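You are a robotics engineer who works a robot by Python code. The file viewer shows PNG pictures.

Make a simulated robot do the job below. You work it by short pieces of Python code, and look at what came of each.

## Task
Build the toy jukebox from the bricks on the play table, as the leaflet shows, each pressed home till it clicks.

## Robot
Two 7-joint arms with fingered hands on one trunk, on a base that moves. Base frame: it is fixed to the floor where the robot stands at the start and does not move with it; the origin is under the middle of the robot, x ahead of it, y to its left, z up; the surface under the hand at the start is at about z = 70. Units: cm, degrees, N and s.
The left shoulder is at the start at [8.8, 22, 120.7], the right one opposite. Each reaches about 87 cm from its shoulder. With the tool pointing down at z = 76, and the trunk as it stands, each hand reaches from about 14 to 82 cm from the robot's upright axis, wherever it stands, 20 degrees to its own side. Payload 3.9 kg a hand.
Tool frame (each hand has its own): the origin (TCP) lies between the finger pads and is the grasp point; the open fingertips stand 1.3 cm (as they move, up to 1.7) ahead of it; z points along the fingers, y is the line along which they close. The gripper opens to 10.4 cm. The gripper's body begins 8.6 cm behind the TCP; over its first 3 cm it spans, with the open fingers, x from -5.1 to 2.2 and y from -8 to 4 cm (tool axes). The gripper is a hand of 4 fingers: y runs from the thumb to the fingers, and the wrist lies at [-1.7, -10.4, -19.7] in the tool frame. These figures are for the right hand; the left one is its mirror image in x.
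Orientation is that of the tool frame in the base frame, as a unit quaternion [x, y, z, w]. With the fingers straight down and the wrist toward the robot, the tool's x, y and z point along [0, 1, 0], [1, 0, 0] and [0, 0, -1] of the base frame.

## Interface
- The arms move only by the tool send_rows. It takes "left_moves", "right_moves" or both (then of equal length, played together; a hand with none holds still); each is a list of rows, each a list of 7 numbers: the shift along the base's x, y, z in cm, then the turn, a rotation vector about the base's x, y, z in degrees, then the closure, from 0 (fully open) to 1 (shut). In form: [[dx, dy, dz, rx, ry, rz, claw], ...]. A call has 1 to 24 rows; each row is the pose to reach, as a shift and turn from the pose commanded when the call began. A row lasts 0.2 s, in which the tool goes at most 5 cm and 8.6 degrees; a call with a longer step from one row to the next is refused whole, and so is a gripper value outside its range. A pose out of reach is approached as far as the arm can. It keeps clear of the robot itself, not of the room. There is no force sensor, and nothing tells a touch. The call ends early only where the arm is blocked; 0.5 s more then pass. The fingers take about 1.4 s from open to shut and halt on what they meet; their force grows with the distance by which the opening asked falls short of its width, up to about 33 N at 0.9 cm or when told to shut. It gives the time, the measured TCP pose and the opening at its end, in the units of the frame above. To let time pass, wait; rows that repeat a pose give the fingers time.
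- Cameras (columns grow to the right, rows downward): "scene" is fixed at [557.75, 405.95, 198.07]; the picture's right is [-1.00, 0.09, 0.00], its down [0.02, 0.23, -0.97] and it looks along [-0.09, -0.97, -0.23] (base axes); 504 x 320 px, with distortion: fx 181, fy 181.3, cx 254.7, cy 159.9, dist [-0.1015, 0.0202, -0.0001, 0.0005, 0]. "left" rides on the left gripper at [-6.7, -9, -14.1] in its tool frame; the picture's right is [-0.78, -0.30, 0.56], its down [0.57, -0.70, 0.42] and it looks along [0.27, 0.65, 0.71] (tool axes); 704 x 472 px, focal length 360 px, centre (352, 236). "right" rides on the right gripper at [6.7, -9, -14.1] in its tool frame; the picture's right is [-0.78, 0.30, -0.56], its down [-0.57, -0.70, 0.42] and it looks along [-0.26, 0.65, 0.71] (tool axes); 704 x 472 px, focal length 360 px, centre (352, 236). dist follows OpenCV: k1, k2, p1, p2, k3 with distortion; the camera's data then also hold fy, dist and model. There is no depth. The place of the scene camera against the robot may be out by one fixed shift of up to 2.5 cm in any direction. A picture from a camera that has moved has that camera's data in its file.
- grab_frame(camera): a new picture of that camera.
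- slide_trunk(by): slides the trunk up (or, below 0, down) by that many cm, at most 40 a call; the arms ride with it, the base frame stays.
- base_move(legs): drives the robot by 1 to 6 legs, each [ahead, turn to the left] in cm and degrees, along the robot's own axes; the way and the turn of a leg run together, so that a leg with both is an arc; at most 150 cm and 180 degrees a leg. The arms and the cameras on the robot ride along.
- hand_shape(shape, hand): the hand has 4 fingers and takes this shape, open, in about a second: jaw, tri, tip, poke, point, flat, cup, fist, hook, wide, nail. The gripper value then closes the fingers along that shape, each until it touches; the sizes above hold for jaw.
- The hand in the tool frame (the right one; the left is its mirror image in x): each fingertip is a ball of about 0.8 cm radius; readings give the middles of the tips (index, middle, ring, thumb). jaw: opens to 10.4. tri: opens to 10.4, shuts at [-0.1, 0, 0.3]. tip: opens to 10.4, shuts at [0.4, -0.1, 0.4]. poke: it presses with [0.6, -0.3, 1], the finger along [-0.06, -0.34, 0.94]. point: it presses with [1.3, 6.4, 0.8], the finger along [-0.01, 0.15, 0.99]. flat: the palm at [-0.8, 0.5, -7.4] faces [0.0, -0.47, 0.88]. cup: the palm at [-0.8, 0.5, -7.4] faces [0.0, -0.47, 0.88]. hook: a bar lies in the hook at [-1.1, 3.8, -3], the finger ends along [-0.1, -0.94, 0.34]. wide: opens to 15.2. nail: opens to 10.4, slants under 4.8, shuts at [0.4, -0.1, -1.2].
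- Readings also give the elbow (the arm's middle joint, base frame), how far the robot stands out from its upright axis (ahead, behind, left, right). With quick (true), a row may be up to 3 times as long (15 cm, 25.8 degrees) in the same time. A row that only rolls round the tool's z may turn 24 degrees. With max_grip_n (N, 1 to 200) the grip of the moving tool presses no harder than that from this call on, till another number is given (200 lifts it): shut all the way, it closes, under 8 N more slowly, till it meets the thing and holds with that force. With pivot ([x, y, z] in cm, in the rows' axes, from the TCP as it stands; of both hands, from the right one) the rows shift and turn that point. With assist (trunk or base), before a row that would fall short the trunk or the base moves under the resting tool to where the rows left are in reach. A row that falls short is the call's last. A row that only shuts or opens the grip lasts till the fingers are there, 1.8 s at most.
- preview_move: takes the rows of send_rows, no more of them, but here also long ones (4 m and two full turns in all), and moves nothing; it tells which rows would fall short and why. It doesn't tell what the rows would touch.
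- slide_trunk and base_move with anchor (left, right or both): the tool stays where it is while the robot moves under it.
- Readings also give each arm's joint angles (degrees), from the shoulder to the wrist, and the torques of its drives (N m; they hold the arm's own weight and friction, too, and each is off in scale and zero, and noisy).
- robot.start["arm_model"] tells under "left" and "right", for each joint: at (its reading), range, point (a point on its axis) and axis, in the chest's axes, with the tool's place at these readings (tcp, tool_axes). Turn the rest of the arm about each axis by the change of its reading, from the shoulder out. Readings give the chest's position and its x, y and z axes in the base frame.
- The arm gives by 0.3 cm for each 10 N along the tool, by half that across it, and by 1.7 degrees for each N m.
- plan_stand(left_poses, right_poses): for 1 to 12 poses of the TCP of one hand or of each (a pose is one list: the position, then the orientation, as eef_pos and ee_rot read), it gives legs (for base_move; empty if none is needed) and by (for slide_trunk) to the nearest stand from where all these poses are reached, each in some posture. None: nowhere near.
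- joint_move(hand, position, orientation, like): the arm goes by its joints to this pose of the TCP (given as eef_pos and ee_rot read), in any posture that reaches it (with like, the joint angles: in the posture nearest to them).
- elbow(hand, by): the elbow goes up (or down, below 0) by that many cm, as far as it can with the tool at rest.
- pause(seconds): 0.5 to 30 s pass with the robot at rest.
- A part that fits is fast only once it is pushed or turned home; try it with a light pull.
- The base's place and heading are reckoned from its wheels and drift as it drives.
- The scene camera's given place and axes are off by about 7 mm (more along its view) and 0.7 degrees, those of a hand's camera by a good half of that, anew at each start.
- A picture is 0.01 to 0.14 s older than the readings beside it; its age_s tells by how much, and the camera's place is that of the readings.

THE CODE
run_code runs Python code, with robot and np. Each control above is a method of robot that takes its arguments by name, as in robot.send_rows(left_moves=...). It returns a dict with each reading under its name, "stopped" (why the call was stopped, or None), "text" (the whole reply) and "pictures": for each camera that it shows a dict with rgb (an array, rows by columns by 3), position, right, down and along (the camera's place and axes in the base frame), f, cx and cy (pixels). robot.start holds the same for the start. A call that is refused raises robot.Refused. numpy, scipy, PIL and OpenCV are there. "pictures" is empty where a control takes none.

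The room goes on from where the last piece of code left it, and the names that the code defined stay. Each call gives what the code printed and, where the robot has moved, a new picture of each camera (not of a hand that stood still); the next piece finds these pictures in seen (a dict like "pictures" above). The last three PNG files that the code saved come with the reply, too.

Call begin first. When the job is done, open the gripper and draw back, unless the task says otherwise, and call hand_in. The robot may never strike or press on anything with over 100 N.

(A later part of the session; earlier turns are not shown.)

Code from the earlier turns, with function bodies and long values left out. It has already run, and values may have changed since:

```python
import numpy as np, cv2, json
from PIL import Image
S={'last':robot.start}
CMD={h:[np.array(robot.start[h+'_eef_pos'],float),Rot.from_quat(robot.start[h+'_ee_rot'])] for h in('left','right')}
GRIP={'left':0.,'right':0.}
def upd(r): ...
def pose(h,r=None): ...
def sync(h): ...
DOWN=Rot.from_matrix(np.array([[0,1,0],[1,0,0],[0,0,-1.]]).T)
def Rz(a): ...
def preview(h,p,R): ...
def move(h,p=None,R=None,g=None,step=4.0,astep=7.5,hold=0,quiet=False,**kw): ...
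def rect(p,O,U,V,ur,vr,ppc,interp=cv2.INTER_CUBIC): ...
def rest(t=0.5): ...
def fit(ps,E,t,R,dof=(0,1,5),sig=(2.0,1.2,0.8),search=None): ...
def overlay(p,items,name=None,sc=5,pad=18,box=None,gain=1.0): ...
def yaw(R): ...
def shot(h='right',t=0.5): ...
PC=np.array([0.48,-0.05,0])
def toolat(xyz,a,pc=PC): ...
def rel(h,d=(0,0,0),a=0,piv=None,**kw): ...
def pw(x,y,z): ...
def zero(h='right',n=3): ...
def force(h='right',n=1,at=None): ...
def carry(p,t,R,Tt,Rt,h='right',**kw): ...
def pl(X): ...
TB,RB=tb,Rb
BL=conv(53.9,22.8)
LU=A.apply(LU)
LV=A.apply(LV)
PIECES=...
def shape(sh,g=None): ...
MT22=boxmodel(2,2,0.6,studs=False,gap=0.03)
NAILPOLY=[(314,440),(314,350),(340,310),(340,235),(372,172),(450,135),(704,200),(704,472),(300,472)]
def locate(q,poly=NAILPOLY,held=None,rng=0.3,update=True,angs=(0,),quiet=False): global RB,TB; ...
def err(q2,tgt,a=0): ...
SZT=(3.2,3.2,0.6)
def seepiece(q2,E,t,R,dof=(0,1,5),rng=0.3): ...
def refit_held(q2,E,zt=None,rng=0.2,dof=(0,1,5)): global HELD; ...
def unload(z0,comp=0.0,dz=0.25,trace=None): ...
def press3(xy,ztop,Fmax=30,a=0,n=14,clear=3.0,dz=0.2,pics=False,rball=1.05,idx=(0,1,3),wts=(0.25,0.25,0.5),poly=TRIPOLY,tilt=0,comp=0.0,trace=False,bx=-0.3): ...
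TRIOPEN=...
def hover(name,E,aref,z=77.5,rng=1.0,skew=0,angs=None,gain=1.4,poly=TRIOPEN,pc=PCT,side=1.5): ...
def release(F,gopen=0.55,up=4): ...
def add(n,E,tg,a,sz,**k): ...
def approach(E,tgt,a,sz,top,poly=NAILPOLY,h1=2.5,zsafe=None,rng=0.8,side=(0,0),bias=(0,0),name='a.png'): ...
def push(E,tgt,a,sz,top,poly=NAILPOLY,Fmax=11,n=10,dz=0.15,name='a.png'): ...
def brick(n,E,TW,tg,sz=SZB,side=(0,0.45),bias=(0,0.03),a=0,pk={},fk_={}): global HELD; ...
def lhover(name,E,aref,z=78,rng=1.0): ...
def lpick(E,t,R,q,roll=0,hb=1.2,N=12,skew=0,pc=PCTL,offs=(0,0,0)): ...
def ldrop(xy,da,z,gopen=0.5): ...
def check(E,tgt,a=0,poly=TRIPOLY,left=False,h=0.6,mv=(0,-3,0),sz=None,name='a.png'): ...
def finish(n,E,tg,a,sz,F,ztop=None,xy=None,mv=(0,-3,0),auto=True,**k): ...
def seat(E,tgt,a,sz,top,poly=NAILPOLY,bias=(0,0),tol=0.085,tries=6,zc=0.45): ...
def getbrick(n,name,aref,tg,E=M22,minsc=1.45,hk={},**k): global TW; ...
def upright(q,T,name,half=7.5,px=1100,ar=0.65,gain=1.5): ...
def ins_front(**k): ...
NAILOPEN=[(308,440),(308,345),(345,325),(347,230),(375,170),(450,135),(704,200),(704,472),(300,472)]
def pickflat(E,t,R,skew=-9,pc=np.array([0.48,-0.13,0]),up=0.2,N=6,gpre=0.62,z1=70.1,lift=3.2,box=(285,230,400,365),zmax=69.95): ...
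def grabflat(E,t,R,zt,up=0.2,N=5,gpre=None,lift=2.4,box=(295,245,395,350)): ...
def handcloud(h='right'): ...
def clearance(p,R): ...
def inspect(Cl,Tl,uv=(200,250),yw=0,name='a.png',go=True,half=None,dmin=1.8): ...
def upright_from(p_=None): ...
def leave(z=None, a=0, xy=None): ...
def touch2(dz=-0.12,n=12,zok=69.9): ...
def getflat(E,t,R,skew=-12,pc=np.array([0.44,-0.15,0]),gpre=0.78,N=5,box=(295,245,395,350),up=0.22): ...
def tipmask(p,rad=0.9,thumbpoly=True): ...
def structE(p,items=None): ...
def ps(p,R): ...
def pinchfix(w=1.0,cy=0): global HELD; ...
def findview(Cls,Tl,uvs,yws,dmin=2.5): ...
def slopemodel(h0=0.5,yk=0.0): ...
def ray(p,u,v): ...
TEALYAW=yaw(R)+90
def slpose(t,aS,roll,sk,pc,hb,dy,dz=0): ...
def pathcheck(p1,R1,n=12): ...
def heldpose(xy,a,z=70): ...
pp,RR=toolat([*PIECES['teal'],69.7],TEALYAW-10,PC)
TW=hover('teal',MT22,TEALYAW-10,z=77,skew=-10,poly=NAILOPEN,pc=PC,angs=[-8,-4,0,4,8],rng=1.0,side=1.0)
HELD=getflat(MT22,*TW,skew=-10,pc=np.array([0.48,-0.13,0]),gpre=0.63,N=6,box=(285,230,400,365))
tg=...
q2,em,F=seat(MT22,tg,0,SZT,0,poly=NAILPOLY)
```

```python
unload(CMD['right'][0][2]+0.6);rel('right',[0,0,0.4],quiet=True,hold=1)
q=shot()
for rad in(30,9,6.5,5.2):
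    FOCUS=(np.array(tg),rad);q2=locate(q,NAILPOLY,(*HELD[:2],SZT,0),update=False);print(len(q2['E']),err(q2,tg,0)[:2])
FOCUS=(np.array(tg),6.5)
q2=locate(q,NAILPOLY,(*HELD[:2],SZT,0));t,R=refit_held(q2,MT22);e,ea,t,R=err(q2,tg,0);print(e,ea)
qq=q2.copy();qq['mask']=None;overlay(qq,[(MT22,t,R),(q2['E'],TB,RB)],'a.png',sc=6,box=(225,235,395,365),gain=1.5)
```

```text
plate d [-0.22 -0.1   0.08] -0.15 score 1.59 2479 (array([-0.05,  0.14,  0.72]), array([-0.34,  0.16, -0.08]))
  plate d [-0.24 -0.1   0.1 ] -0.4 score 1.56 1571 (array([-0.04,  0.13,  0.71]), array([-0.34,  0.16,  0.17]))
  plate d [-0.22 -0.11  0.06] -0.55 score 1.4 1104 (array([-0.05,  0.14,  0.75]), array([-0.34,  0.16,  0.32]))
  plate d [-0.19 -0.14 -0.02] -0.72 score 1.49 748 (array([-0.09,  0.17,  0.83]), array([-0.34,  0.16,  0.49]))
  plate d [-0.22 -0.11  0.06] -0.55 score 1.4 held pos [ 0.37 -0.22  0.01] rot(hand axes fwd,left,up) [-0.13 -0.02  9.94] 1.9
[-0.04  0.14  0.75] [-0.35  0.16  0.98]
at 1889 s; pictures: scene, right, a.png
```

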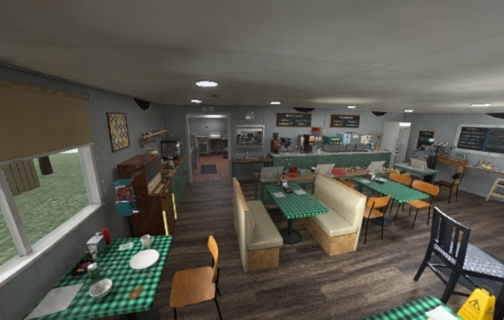

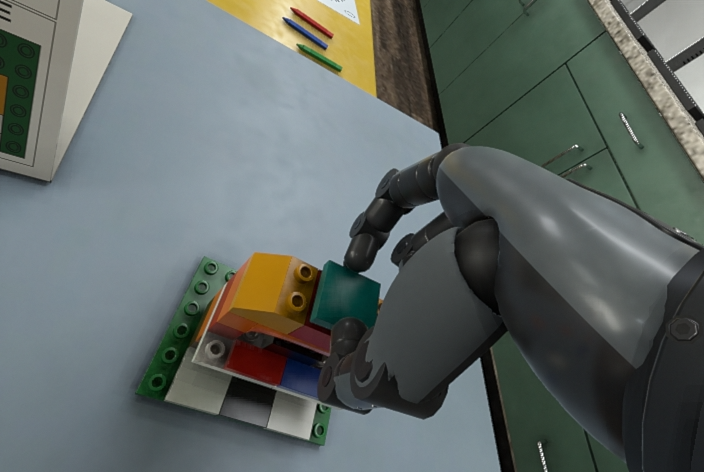

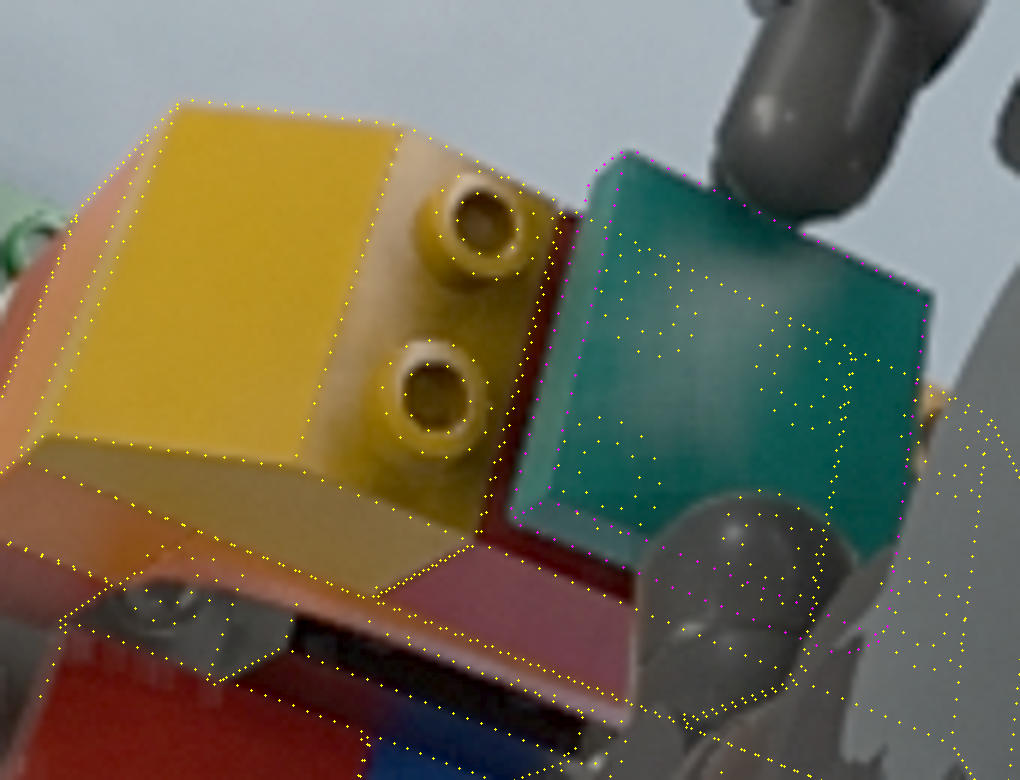

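```python
FOCUS=None
def touchat(E,tg,sz,poly,bias,top=0,Ft=4.0):
    tgt=np.array(tg,float);bias=np.array(bias)
    def look(t=0):
        q2=locate(shot(t=t),poly,(*HELD[:2],sz,top),rng=0.3,quiet=True);return (q2,)+err(q2,tgt,0)
    q2,e,ea,t,R=look()
    for k in range(4):
        carry(q2,t,R,pw(*(tgt+[bias[0],bias[1],0.68])),RB,quiet=True,hold=2);q2,e,ea,t,R=look()
        if np.abs(e[:2]-bias).max()<0.045 and e[2]>0.52: break
    zero('right',2)
    for k in range(9):
        d=np.zeros(3);d[2]=-0.1
        if e[2]>0.55: d[:2]=-(e[:2]-bias)*0.6
        rel('right',RB.apply(d),quiet=True,hold=2);F=force();q2,e,ea,t,R=look()
        print('%.1fN'%F[2],e,end=' ')
        if F[2]>Ft: break
    tp,Rp,s=seepiece(q2,E,t,R,rng=0.14);print('seen',pl(tp)-tgt,round(yaw(RB.inv()*Rp),1));return q2,e,F
for bias in((-0.03,0.06),(-0.09,0.02),(0.04,0.08)):
    q2,e,F=touchat(MT22,tg,SZT,NAILPOLY,bias)
    if e[2]<0.39: break
    unload(CMD['right'][0][2]+0.55)
qq=q2.copy();qq['mask']=None;overlay(qq,[(MT22,pw(*tg)+[0,0,0.33],RB)],'a.png',sc=6,box=(265,235,395,365),gain=1.5)
```

```text
-0.3N [-0.06  0.04  0.63] -0.2N [0.05 0.04 0.52] 2.8N [-0.05  0.06  0.42] 3.9N [-0.06  0.08  0.42] 4.4N [-0.05  0.07  0.4 ] seen [-0.03  0.05  0.4 ] 0.3
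0.7N [-0.17 -0.03  0.66] 1.0N [-0.07 -0.04  0.59] 1.9N [-0.06 -0.04  0.56] 2.1N [-0.07 -0.04  0.56] 2.7N [-0.05  0.06  0.42] 4.4N [-0.02  0.04  0.38] seen [-0.02  0.02  0.38] 0.1
at 1903 s; pictures: scene, right, a.png
```

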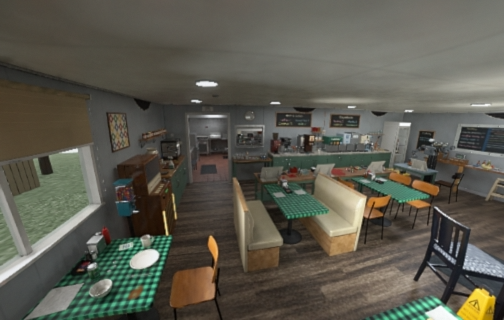

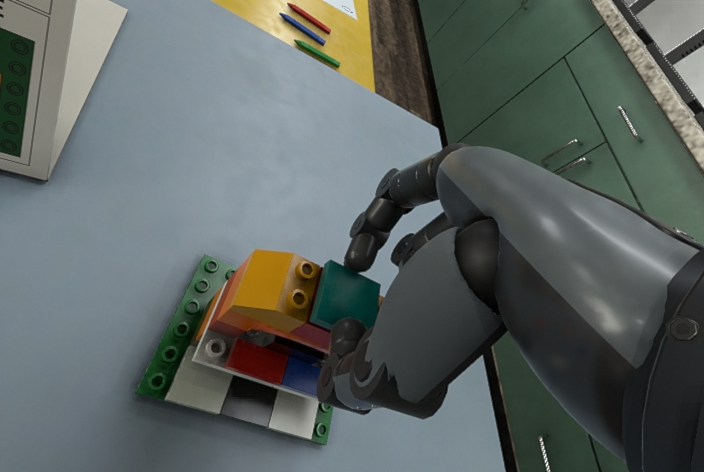

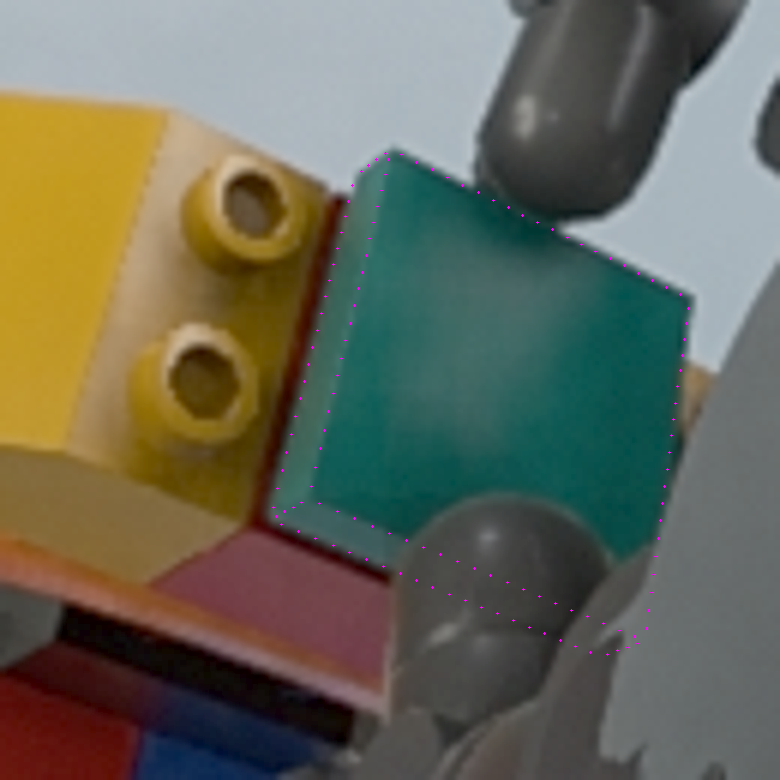

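```python
q2,F=push(MT22,tg,0,SZT,0,poly=NAILPOLY,Fmax=13,dz=0.13)
qq=q2.copy();tipmask(qq);e,ea,t,R=err(q2,tg,0);t3,R3,s=fit(qq,MT22,t,R,dof=range(6),sig=(1.0,0.8));print(pl(t3)-tg,(RB.inv()*R3).as_rotvec(degrees=True),s,q2['tips'])
```

```text
7N (-0.03,+0.05,0.38) z0.33 | 9N (-0.05,+0.06,0.37) z0.31 | 10N (-0.05,+0.07,0.32) z0.28 | 10N (-0.03,+0.10,0.15) z0.04 | 13N (-0.04,+0.11,0.16) z0.04 | 15N (-0.04,+0.12,0.13) z0.04 | op 2.63
[0.01 0.01 0.22] [-6.45 -1.12 -0.57] 1.7847257973909636 [[0.94, 1.92, -1.18], [-1.08, -0.25, -5.83], [-3.07, -0.49, -6.4], [0.2, -2.25, -1.23]]
at 1906 s; pictures: scene, a.png
```

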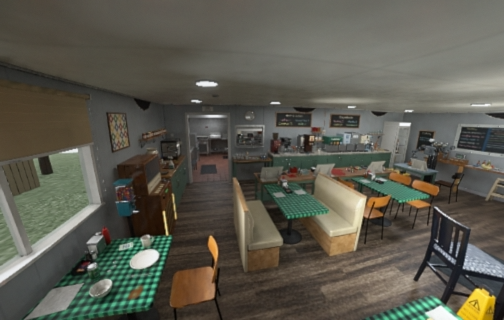

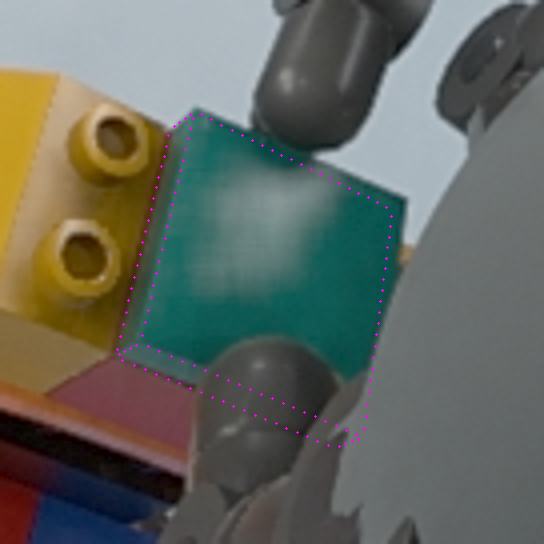

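```python
release(F,gopen=0.58,up=3.5)
rel('right',[0,0,1.5],quiet=True);shape('tri',0.96)
add('teal',MT22,tg,0,SZT)
seq=press3((0,-0.25),11.4,Fmax=24,rball=0.85,bx=-0.3)
z1,cs=check(MT22,tg,0,mv=(0,-2,0),h=0.4,name='c.png')
ZSAFE=88
q=inspect((-22,-0.5,13.5),(-1.6,0,9.3),(125,320),15,half=5.6)
```

```text
tri [[0.84, 0.95, 0.4], [-1.1, 1.03, 0.46], [-2.94, -0.68, -5.45], [-0.02, -1.14, 0.32]] 0.44
3N z+0.48 (-0.3,+0.0) | 5N z+0.41 (-0.2,+0.0) | 8N z+0.29 (-0.1,+0.1) | 10N z+0.25 (-0.1,+0.2) | 14N z+0.20 (-0.1,+0.2) | 14N z+0.25 (-0.1,+0.1) | 18N z+0.23 (+0.0,+0.2) | 24N z+0.24 (+0.1,+0.2) | 26N z+0.25 (+0.1,+0.2) | tips [[0.67, 0.73, 0.22], [-1.12, 0.81, 0.32], [-0.07, -0.62, 0.16]] plate moved [0.18 0.02]
over home 0.08 (1.50); corners FL FR BL BR [0.03 0.1  0.12 0.19] (1.51) struct 1.58 plate [ 60.5 -46.5] -8.1
[ 54.07 -52.81  86.51] z [ 0.88 -0.21 -0.42] minz 79.9 model 4.5 leaf 28.3 every row is in reach
at 1934 s; pictures: scene, right, c.png, a.png
```

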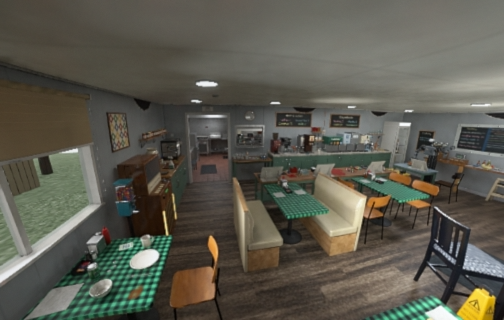

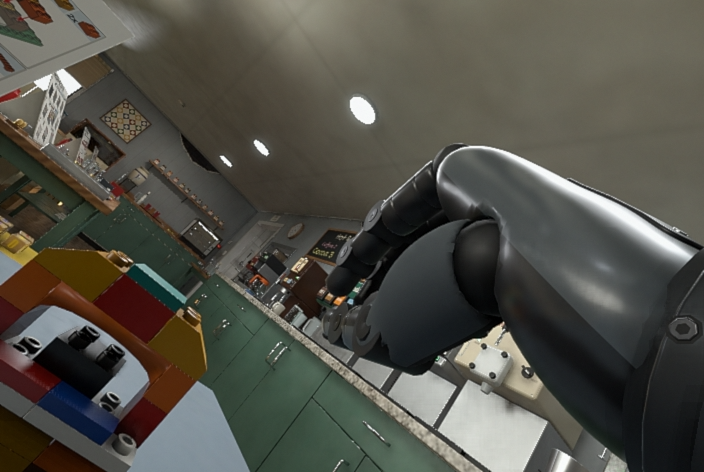

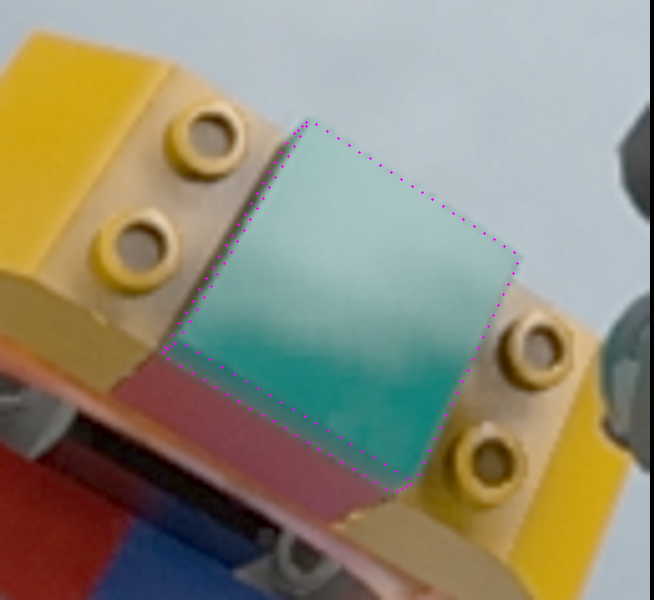

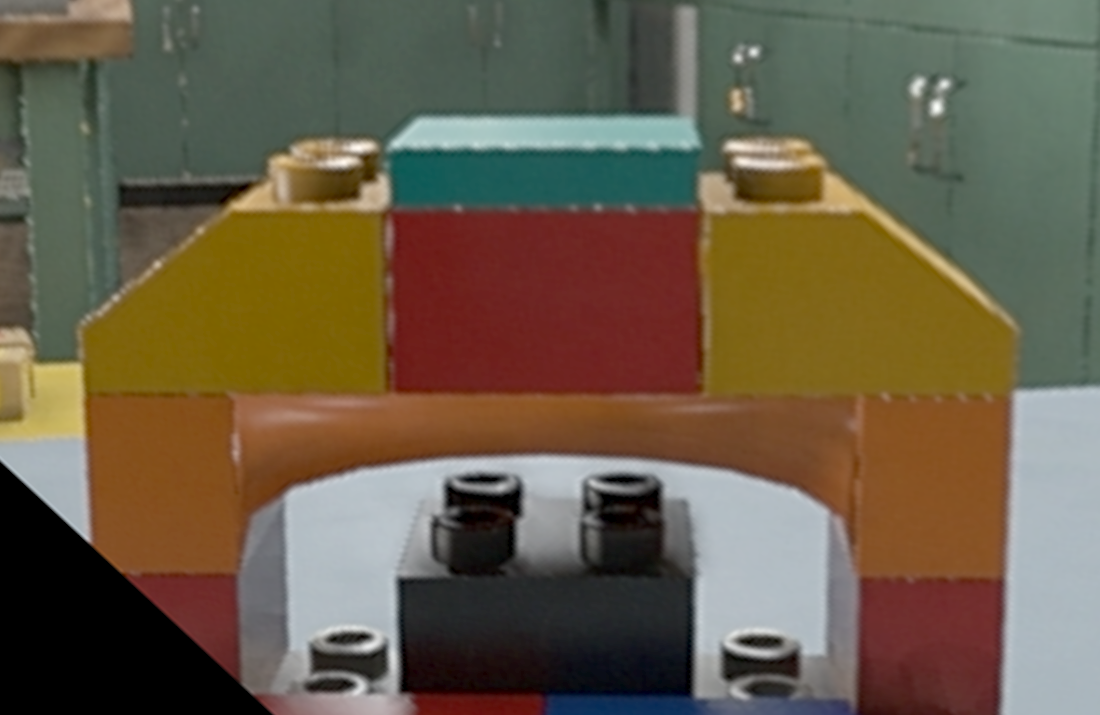

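```python
leave()
V=findview([(-1,21,14.5)],(0,0,10.3),[(150,330),(120,300)],[-60,-45,-30])
if V: qL=inspect(V[0][0],(0,1.6,10.3),V[0][1],V[0][2],half=3.6,name='a.png')
leave()
V=findview([(3,-21,14.5),(0,-21,14.5)],(0,0,10.3),[(150,330),(120,300)],[80,100])
if V: qR=inspect(V[0][0],(0,-1.6,10.3),V[0][1],V[0][2],half=3.6,name='b.png')
```

```text
(-1, 21, 14.5) (150, 330) -60 4.4 81.1
(-1, 21, 14.5) (150, 330) -45 4.6 81.0
(-1, 21, 14.5) (150, 330) -30 4.9 81.0
(-1, 21, 14.5) (120, 300) -60 5.6 81.2
(-1, 21, 14.5) (120, 300) -45 5.8 81.0
(-1, 21, 14.5) (120, 300) -30 6.1 81.1
[ 56.3  -42.12  88.24] z [-0.19 -0.88 -0.43] minz 81.1 model 4.1 leaf 12.0 every row is in reach
(0, -21, 14.5) (150, 330) 80 3.8 78.5
(0, -21, 14.5) (150, 330) 100 4.0 80.8
(0, -21, 14.5) (120, 300) 80 5.2 78.3
(0, -21, 14.5) (120, 300) 100 5.2 80.7
[ 67.47 -52.2   84.97] z [ 0.11  0.89 -0.45] minz 78.6 model 3.8 leaf 23.1 every row is in reach
at 1958 s; pictures: scene, right, a.png, b.png
```

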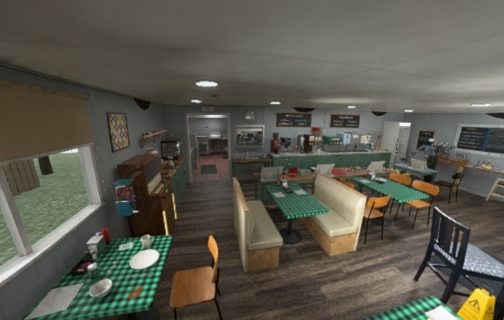

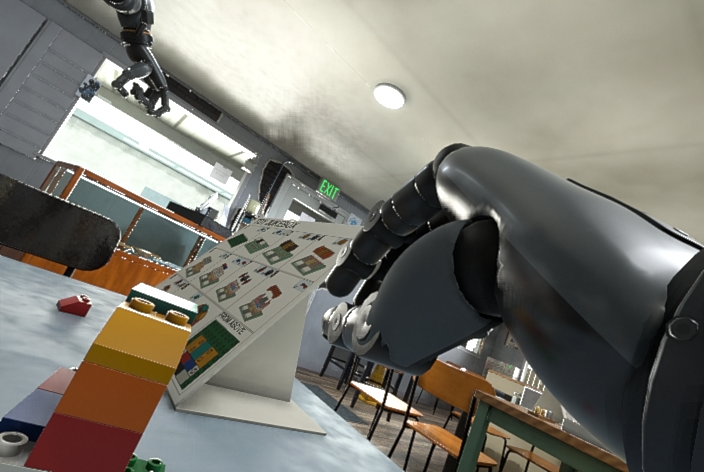

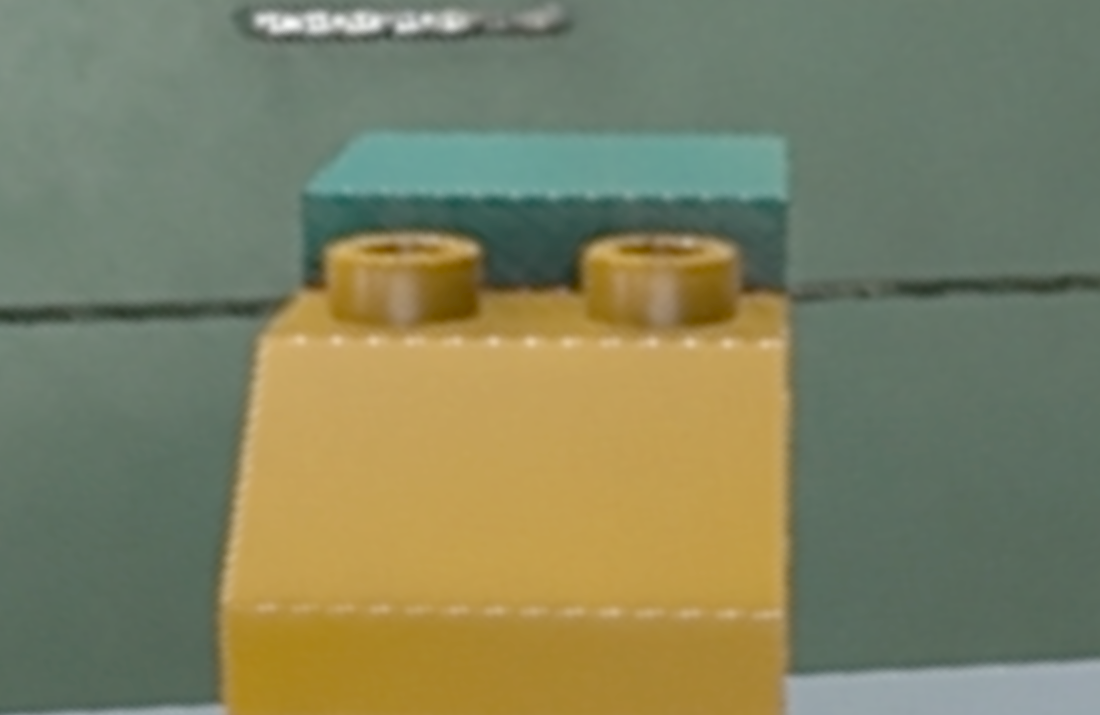

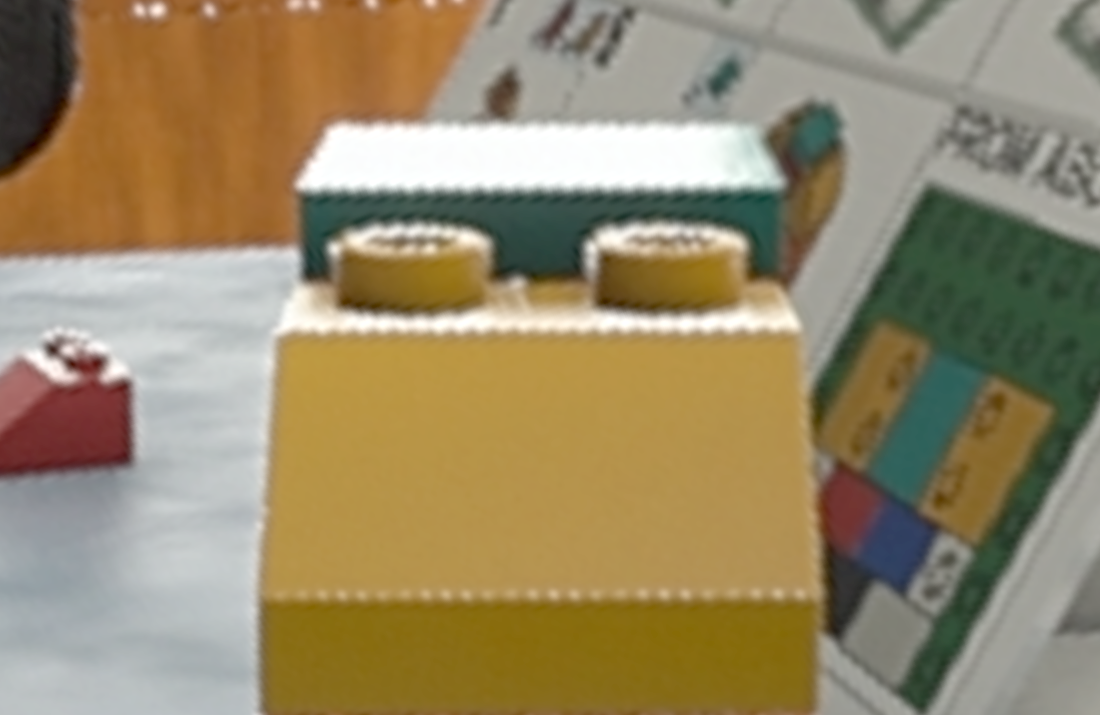

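```python
leave()
V=findview([(-24,-13,17),(-25,-9,16)],(0,0,5.5),[(170,270),(150,300)],[30,45])
if V:
    qF=inspect(V[0][0],(0,0,5.5),V[0][1],V[0][2],half=10,name=None);upright(qF,pw(0,0,5.3),'a.png',half=8.5,px=900,ar=0.95,gain=1.6)
leave(xy=(54,-36))
pp,RR=toolat([55,-22,88],-26,PC);print(pathcheck(pp,RR),preview('right',pp,RR)[:100])
r=move('right',pp,RR,quiet=True)
q=shot()
im=rect(q,BL,LU,LV,(0,42),(0,20),36);Image.fromarray((255*(im/255.)**(1/1.4)).astype(np.uint8)).save('b.png')
```

```text
(-24, -13, 17) (170, 270) 30 6.2 80.1
(-24, -13, 17) (170, 270) 45 6.1 81.2
(-24, -13, 17) (150, 300) 30 6.9 81.3
(-24, -13, 17) (150, 300) 45 6.9 82.4
(-25, -9, 16) (170, 270) 30 5.4 80.0
(-25, -9, 16) (170, 270) 45 5.6 81.1
(-25, -9, 16) (150, 300) 30 6.3 81.3
(-25, -9, 16) (150, 300) 45 6.5 82.4
[ 52.51 -57.78  83.28] z [ 0.68  0.19 -0.71] minz 80.1 model 6.2 leaf 31.8 every row is in reach
[16.37  6.87 86.7 ] every row is in reach
right fingertips at the last pose, as now bent (base frame): [[56.1, -22.1, 87
at 1971 s; pictures: scene, right, a.png, b.png
```

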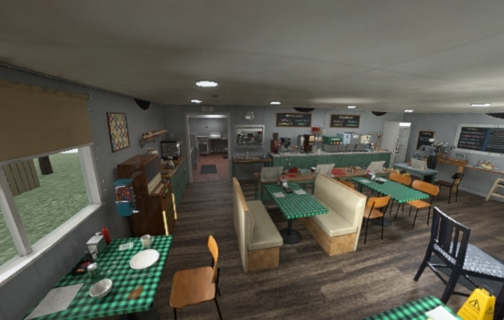

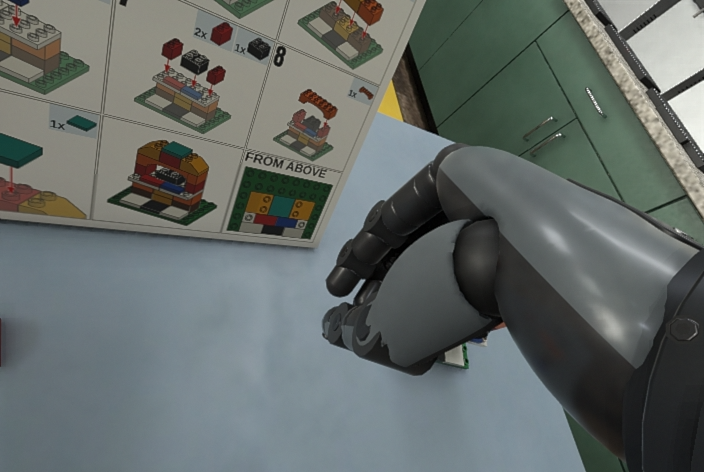

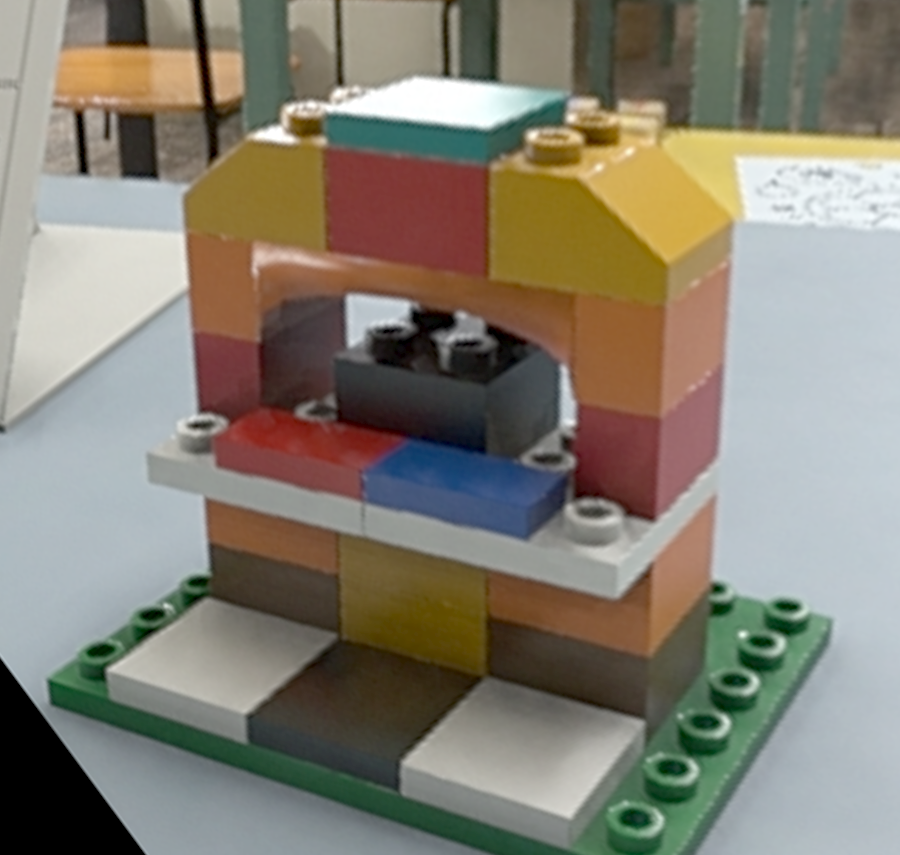

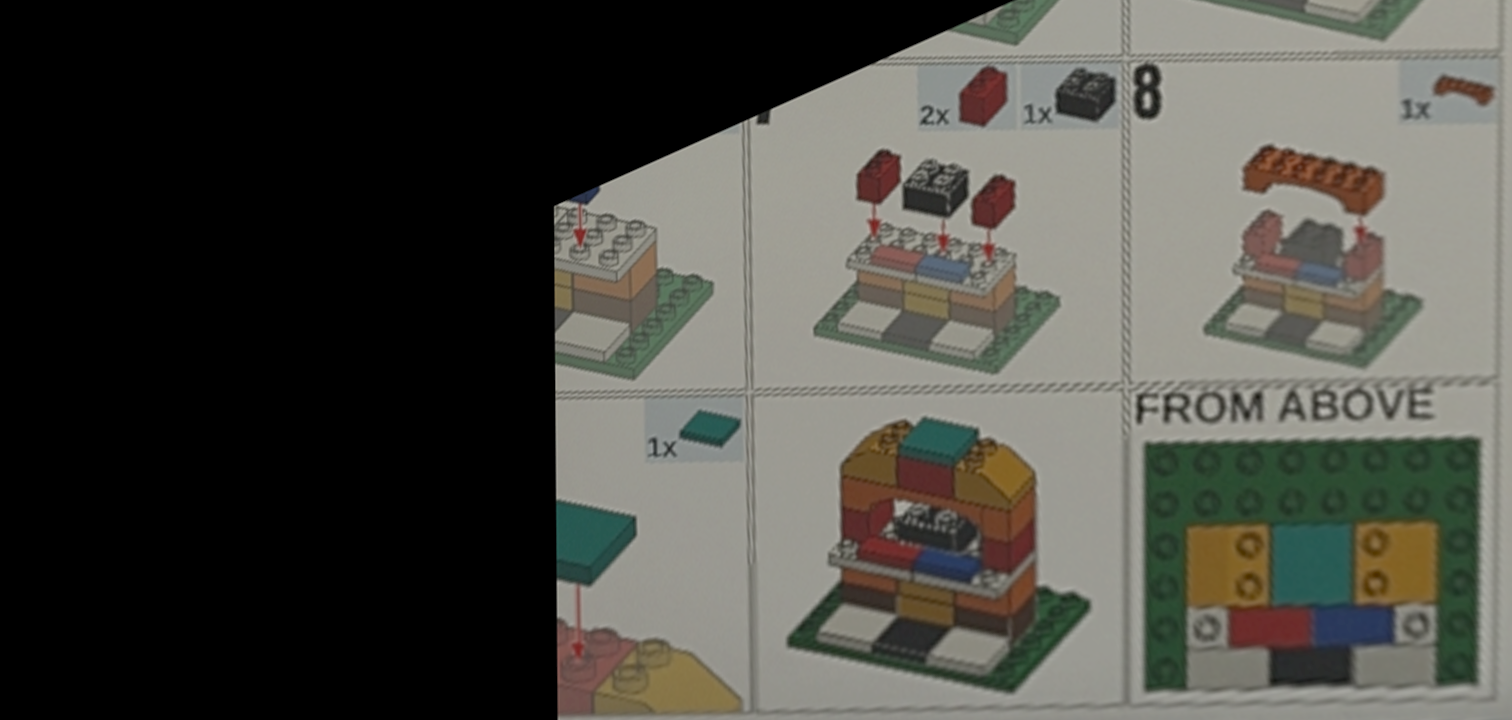

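```python
leave()
V=findview([(-3,26,11.5),(-4,27,12)],(0,4.8,5.2),[(150,290),(130,260)],[-45,-30],dmin=3)
if V:
    qq=inspect(V[0][0],(0,4.8,5.2),V[0][1],V[0][2],name=None);upright(qq,pw(0,4.8,5.4),'a.png',half=6,px=900,ar=1.05,gain=1.6)
leave(xy=(66,-56),a=50)
V=findview([(14,-22,16),(10,-24,14),(6,-26,12.5)],(0,-2,5.2),[(200,150),(170,200),(150,290)],[90,110],dmin=3)
if V:
    qq=inspect(V[0][0],(0,-2,5.2),V[0][1],V[0][2],name=None)
    if qq: upright(qq,pw(0,-2,5.4),'b.png',half=7,px=1000,ar=1.0,gain=1.6)
```

```text
(-3, 26, 11.5) (150, 290) -45 3.5 77.9
(-3, 26, 11.5) (150, 290) -30 3.3 77.9
(-3, 26, 11.5) (130, 260) -45 4.6 78.0
(-3, 26, 11.5) (130, 260) -30 4.2 77.9
(-4, 27, 12) (150, 290) -45 4.5 78.5
(-4, 27, 12) (150, 290) -30 4.3 78.4
(-4, 27, 12) (130, 260) -45 5.5 78.5
(-4, 27, 12) (130, 260) -30 5.1 78.4
[ 55.93 -37.46  83.77] z [-0.21 -0.83 -0.51] minz 77.9 model 3.5 leaf 11.0 every row is in reach
at 1985 s; pictures: scene, right, a.png
```

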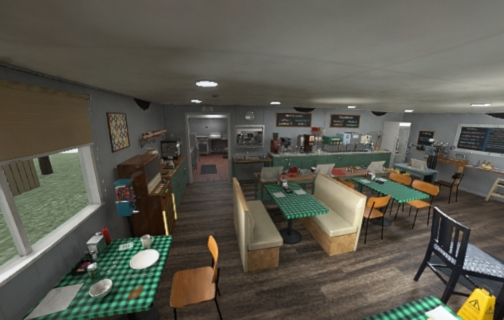

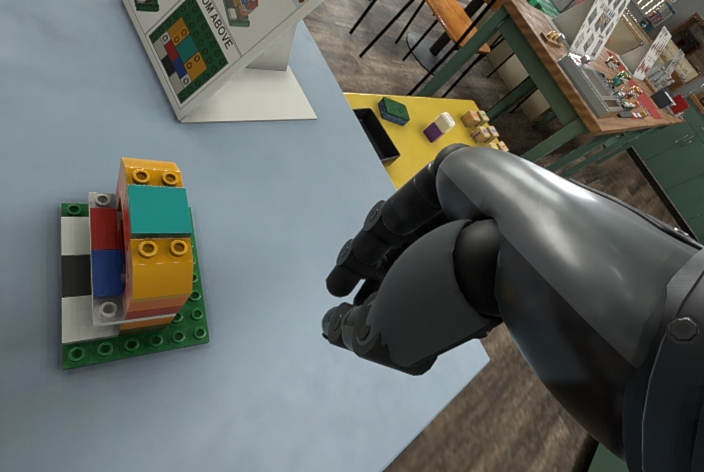

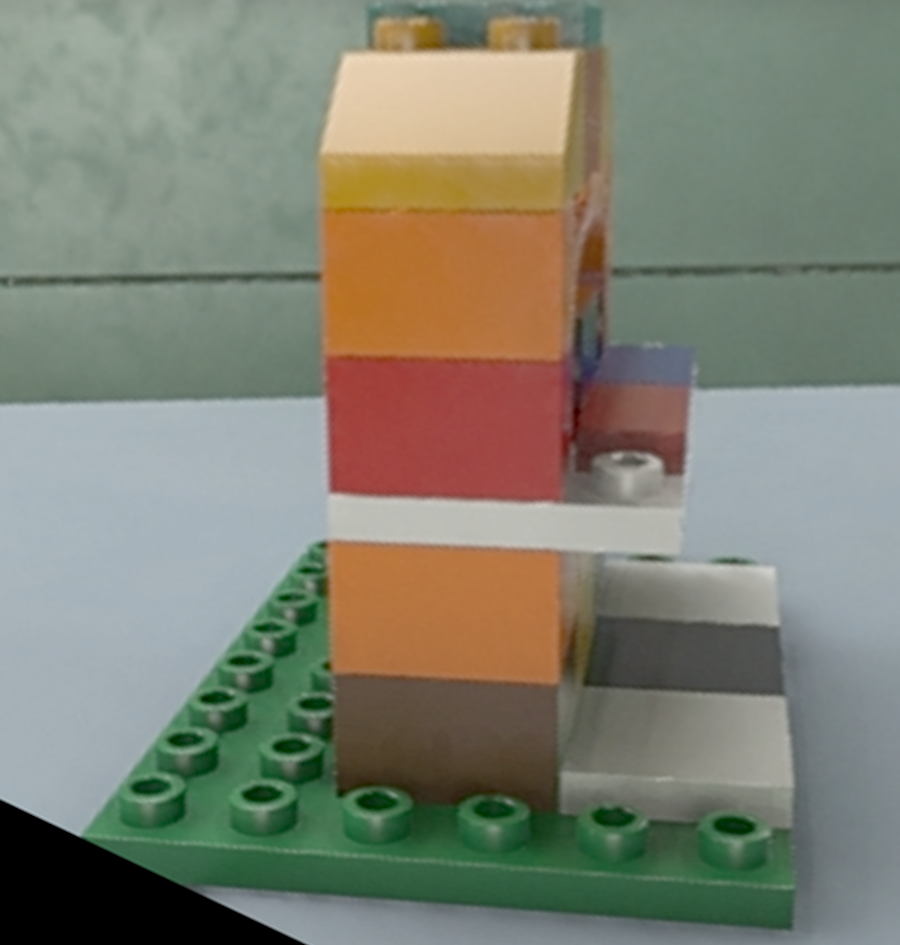

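```python
rel('right',[0,0,9],quiet=True)
r=upd(robot.slide_trunk(by=-9));sync('right');sync('left');print(r['right_eef_pos'],r['left_eef_pos'])
V=findview([(14,-22,17),(12,-22,15),(9,-24,13),(3,-26,12),(-2,-26,12)],(0,-2,5.2),[(200,120),(150,180),(150,290)],[80,100],dmin=3)
if V:
    qq=inspect(V[0][0],(0,-2,5.2),V[0][1],V[0][2],name=None)
    if qq: upright(qq,pw(0,-2,5.4),'b.png',half=7,px=1000,ar=1.0,gain=1.6)
```

```text
[65.6, -56.09, 88.14] [45.42, 31.18, 99.37]
(3, -26, 12) (150, 180) 100 7.9 74.5
(3, -26, 12) (150, 290) 80 6.9 75.1
(3, -26, 12) (150, 290) 100 5.7 78.0
(-2, -26, 12) (150, 180) 80 7.6 73.4
(-2, -26, 12) (150, 180) 100 7.4 75.5
(-2, -26, 12) (150, 290) 80 5.7 77.0
(-2, -26, 12) (150, 290) 100 4.7 78.7
[ 70.35 -58.66  77.59] z [ 0.17  0.65 -0.74] minz 74.5 model 7.9 leaf 26.0 every row is in reach
at 1994 s; pictures: scene, right, left, b.png
```

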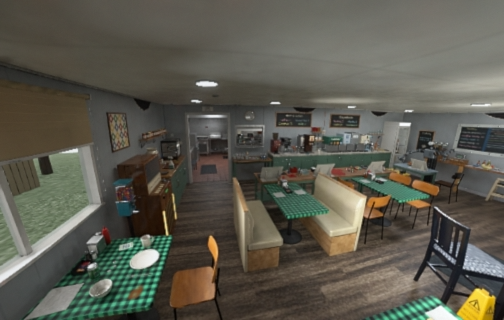

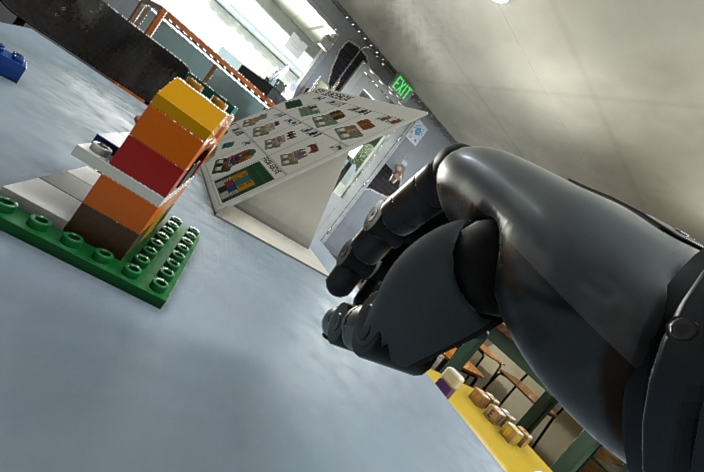

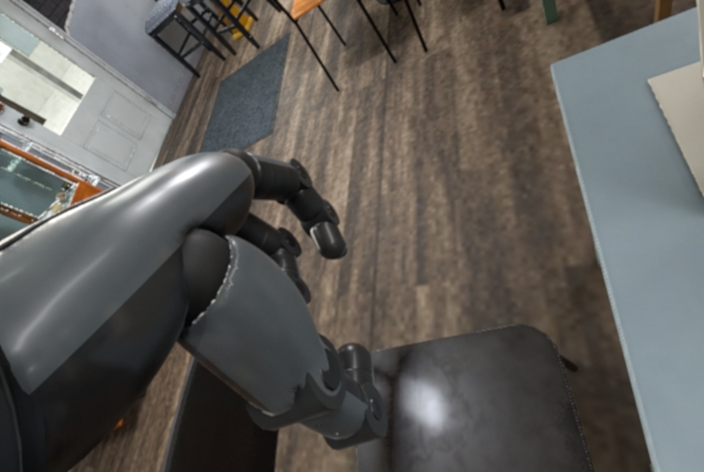

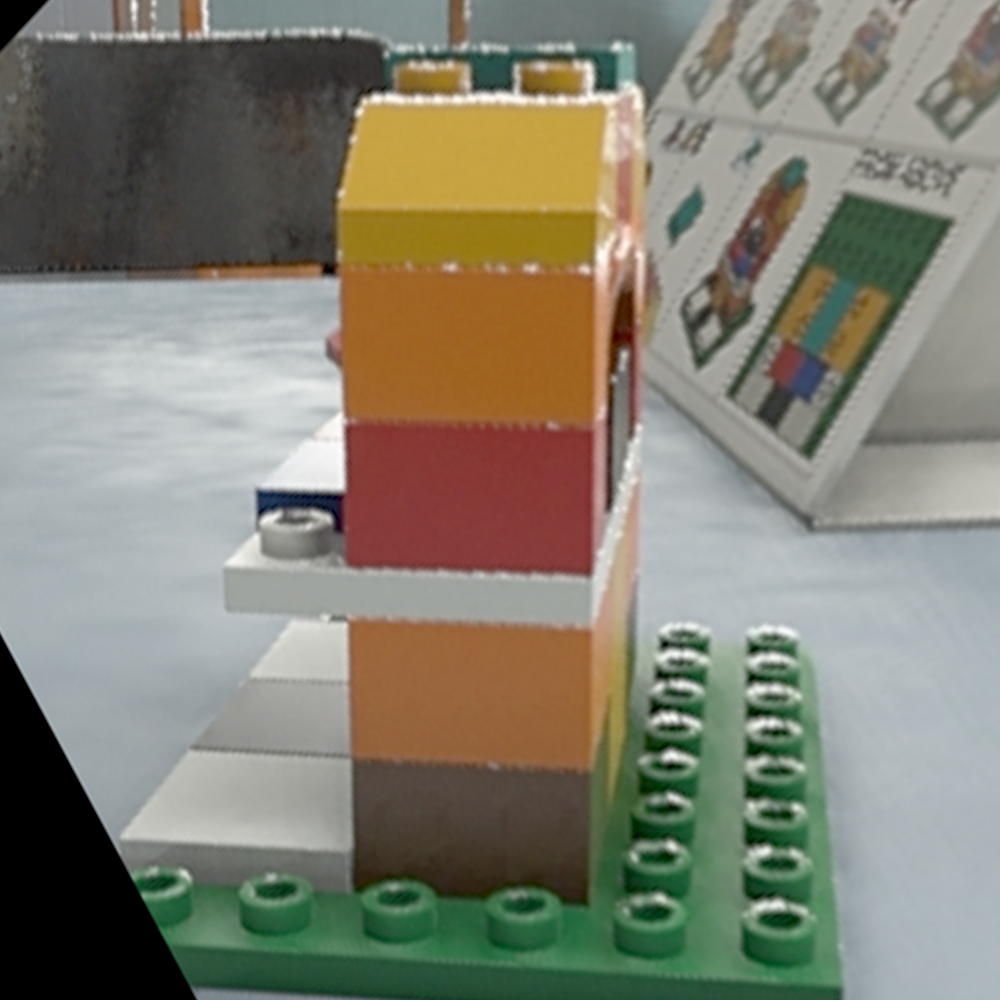

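```python
rel('right',[0,-2,8],quiet=True)
move('right',[68,-62,88],Rz(45)*DOWN,quiet=True)
r=upd(robot.slide_trunk(by=10));sync('right');sync('left')
pf,Rf=np.array([52,-64,98.]),Rz(35)*DOWN
print(pathcheck(pf,Rf),preview('right',pf,Rf)[:160])
move('right',pf,Rf)
r=upd(robot.hand_shape(shape='jaw',hand='right'));GRIP['right']=0
r=upd(robot.hand_shape(shape='jaw',hand='left'));GRIP['left']=0
rest(2.0)
print(S['last']['right_opening'],S['last']['left_opening'],pose('right')[0],pose('left')[0])
q=shot();Image.fromarray(q['rgb']).resize((1408,944),Image.BICUBIC).save('a.png')
FOCUS=None;q2=locate(q,TRIOPEN,rng=0.6,update=False);print(TB,yaw(RB))
```

```text
[31.23 17.3  96.41] every row is in reach
right fingertips at the last pose, as now bent (base frame): [[52.3, -62.8, 97.7], [53.4, -64.3, 97.7], [53.1, -66.8, 103.5], [51.1, -64.6
right at [ 52.32 -64.1   97.68] err [ 0.32 -0.1  -0.32] rot err [-0.25  0.26 -0.18] open 0.6 t 2001.3
9.55 10.41 [ 52.24 -64.05  97.73] [ 45.36  31.2  109.34]
  plate d [-0.01  0.02  0.14] -0.22 score 1.68 [ 60.5  -46.5   69.97] -8.099135843649671
at 2006 s; pictures: scene, right, left, a.png
```

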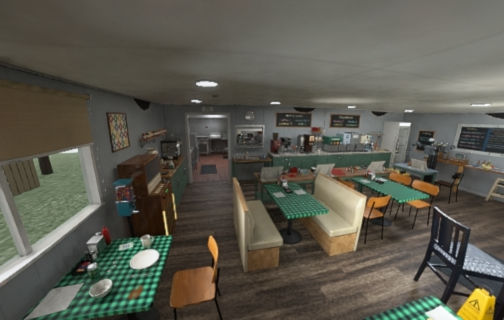

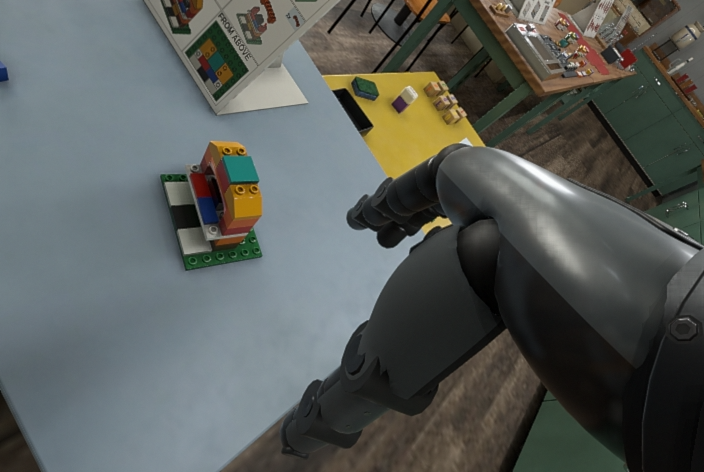

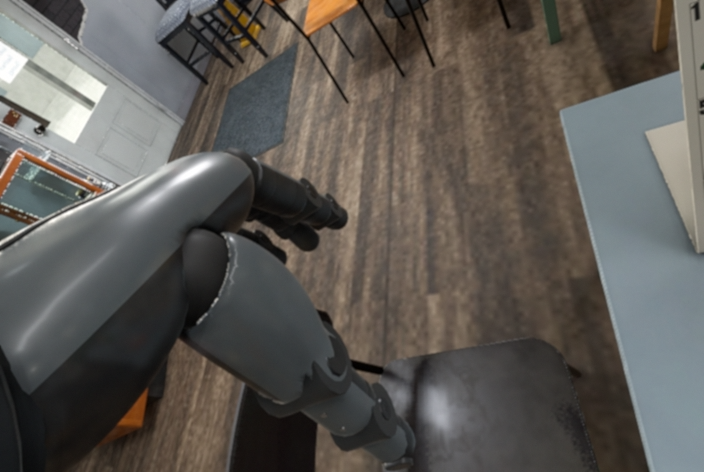

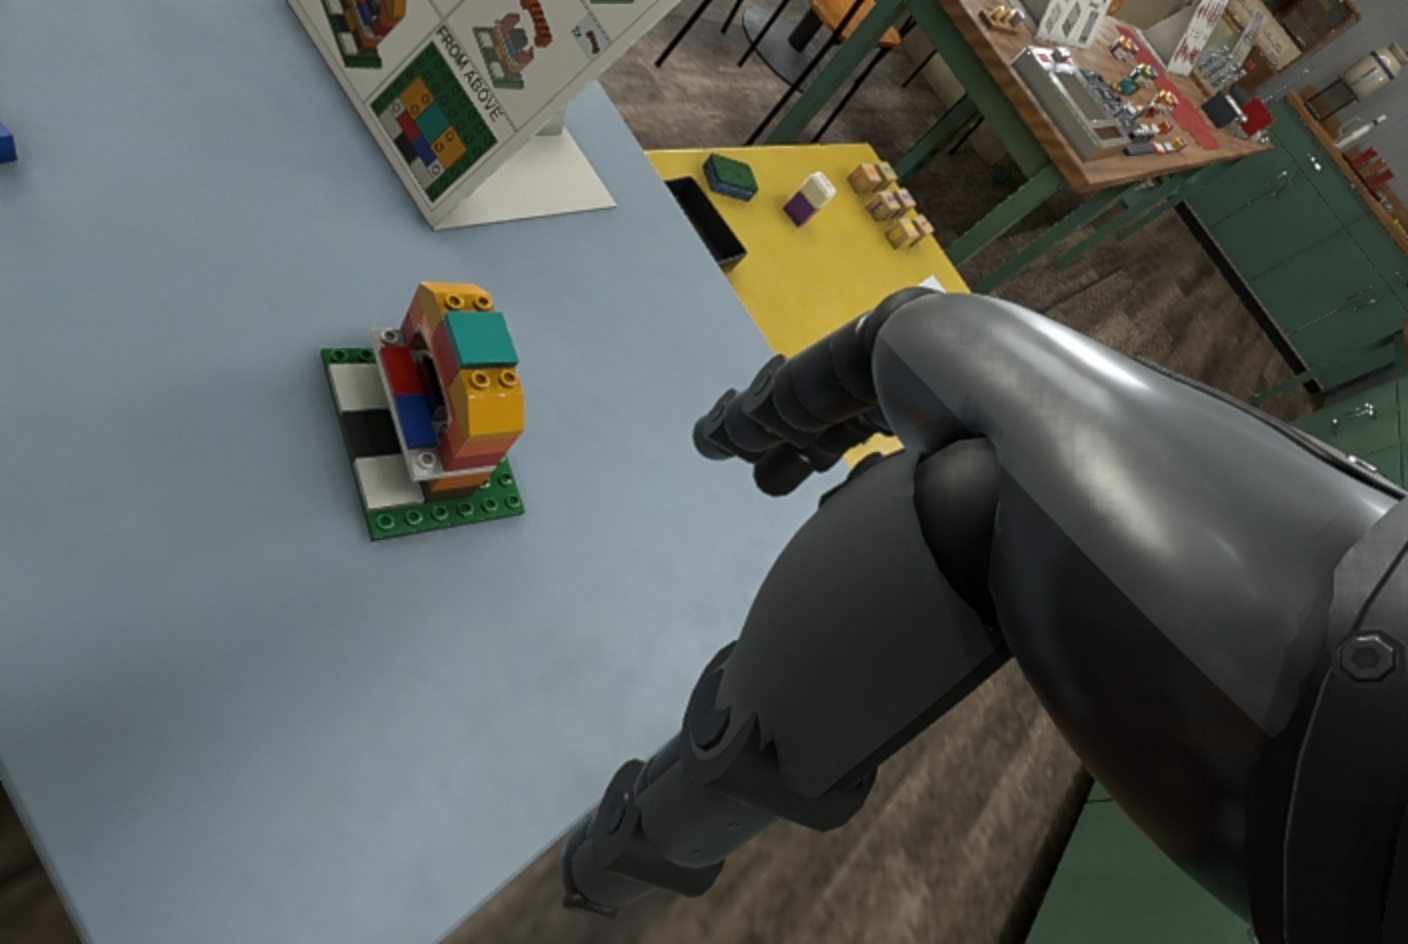

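```python
print(S['last']['right_fingertips'])
sync('right');move('right',g=0.0,hold=5,quiet=True,max_grip_n=200);rest(1.0)
print(S['last']['right_opening'],S['last']['right_fingertips'])
q=shot();q2=locate(q,TRIOPEN,rng=0.4,update=False)
```

```text
[[1.18, 5.51, 0.37], [-1.11, 6.0, 0.39], [-3.54, 6.03, -0.01], [-0.05, -5.91, 0.08]]
9.55 [[1.17, 5.8, 0.28], [-1.11, 6.0, 0.39], [-3.54, 6.03, -0.01], [-0.05, -5.91, 0.08]]
  plate d [-0.01  0.02  0.14] -0.22 score 1.7
at 2011 s; pictures: scene
```

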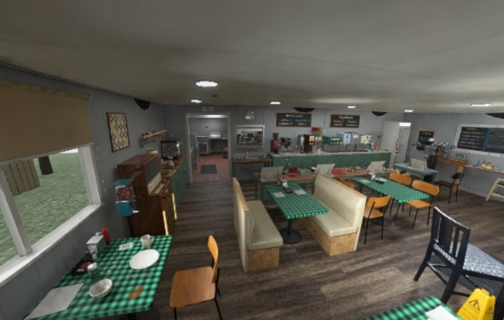

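Request:
hand_in()

```text
Handed in.
```

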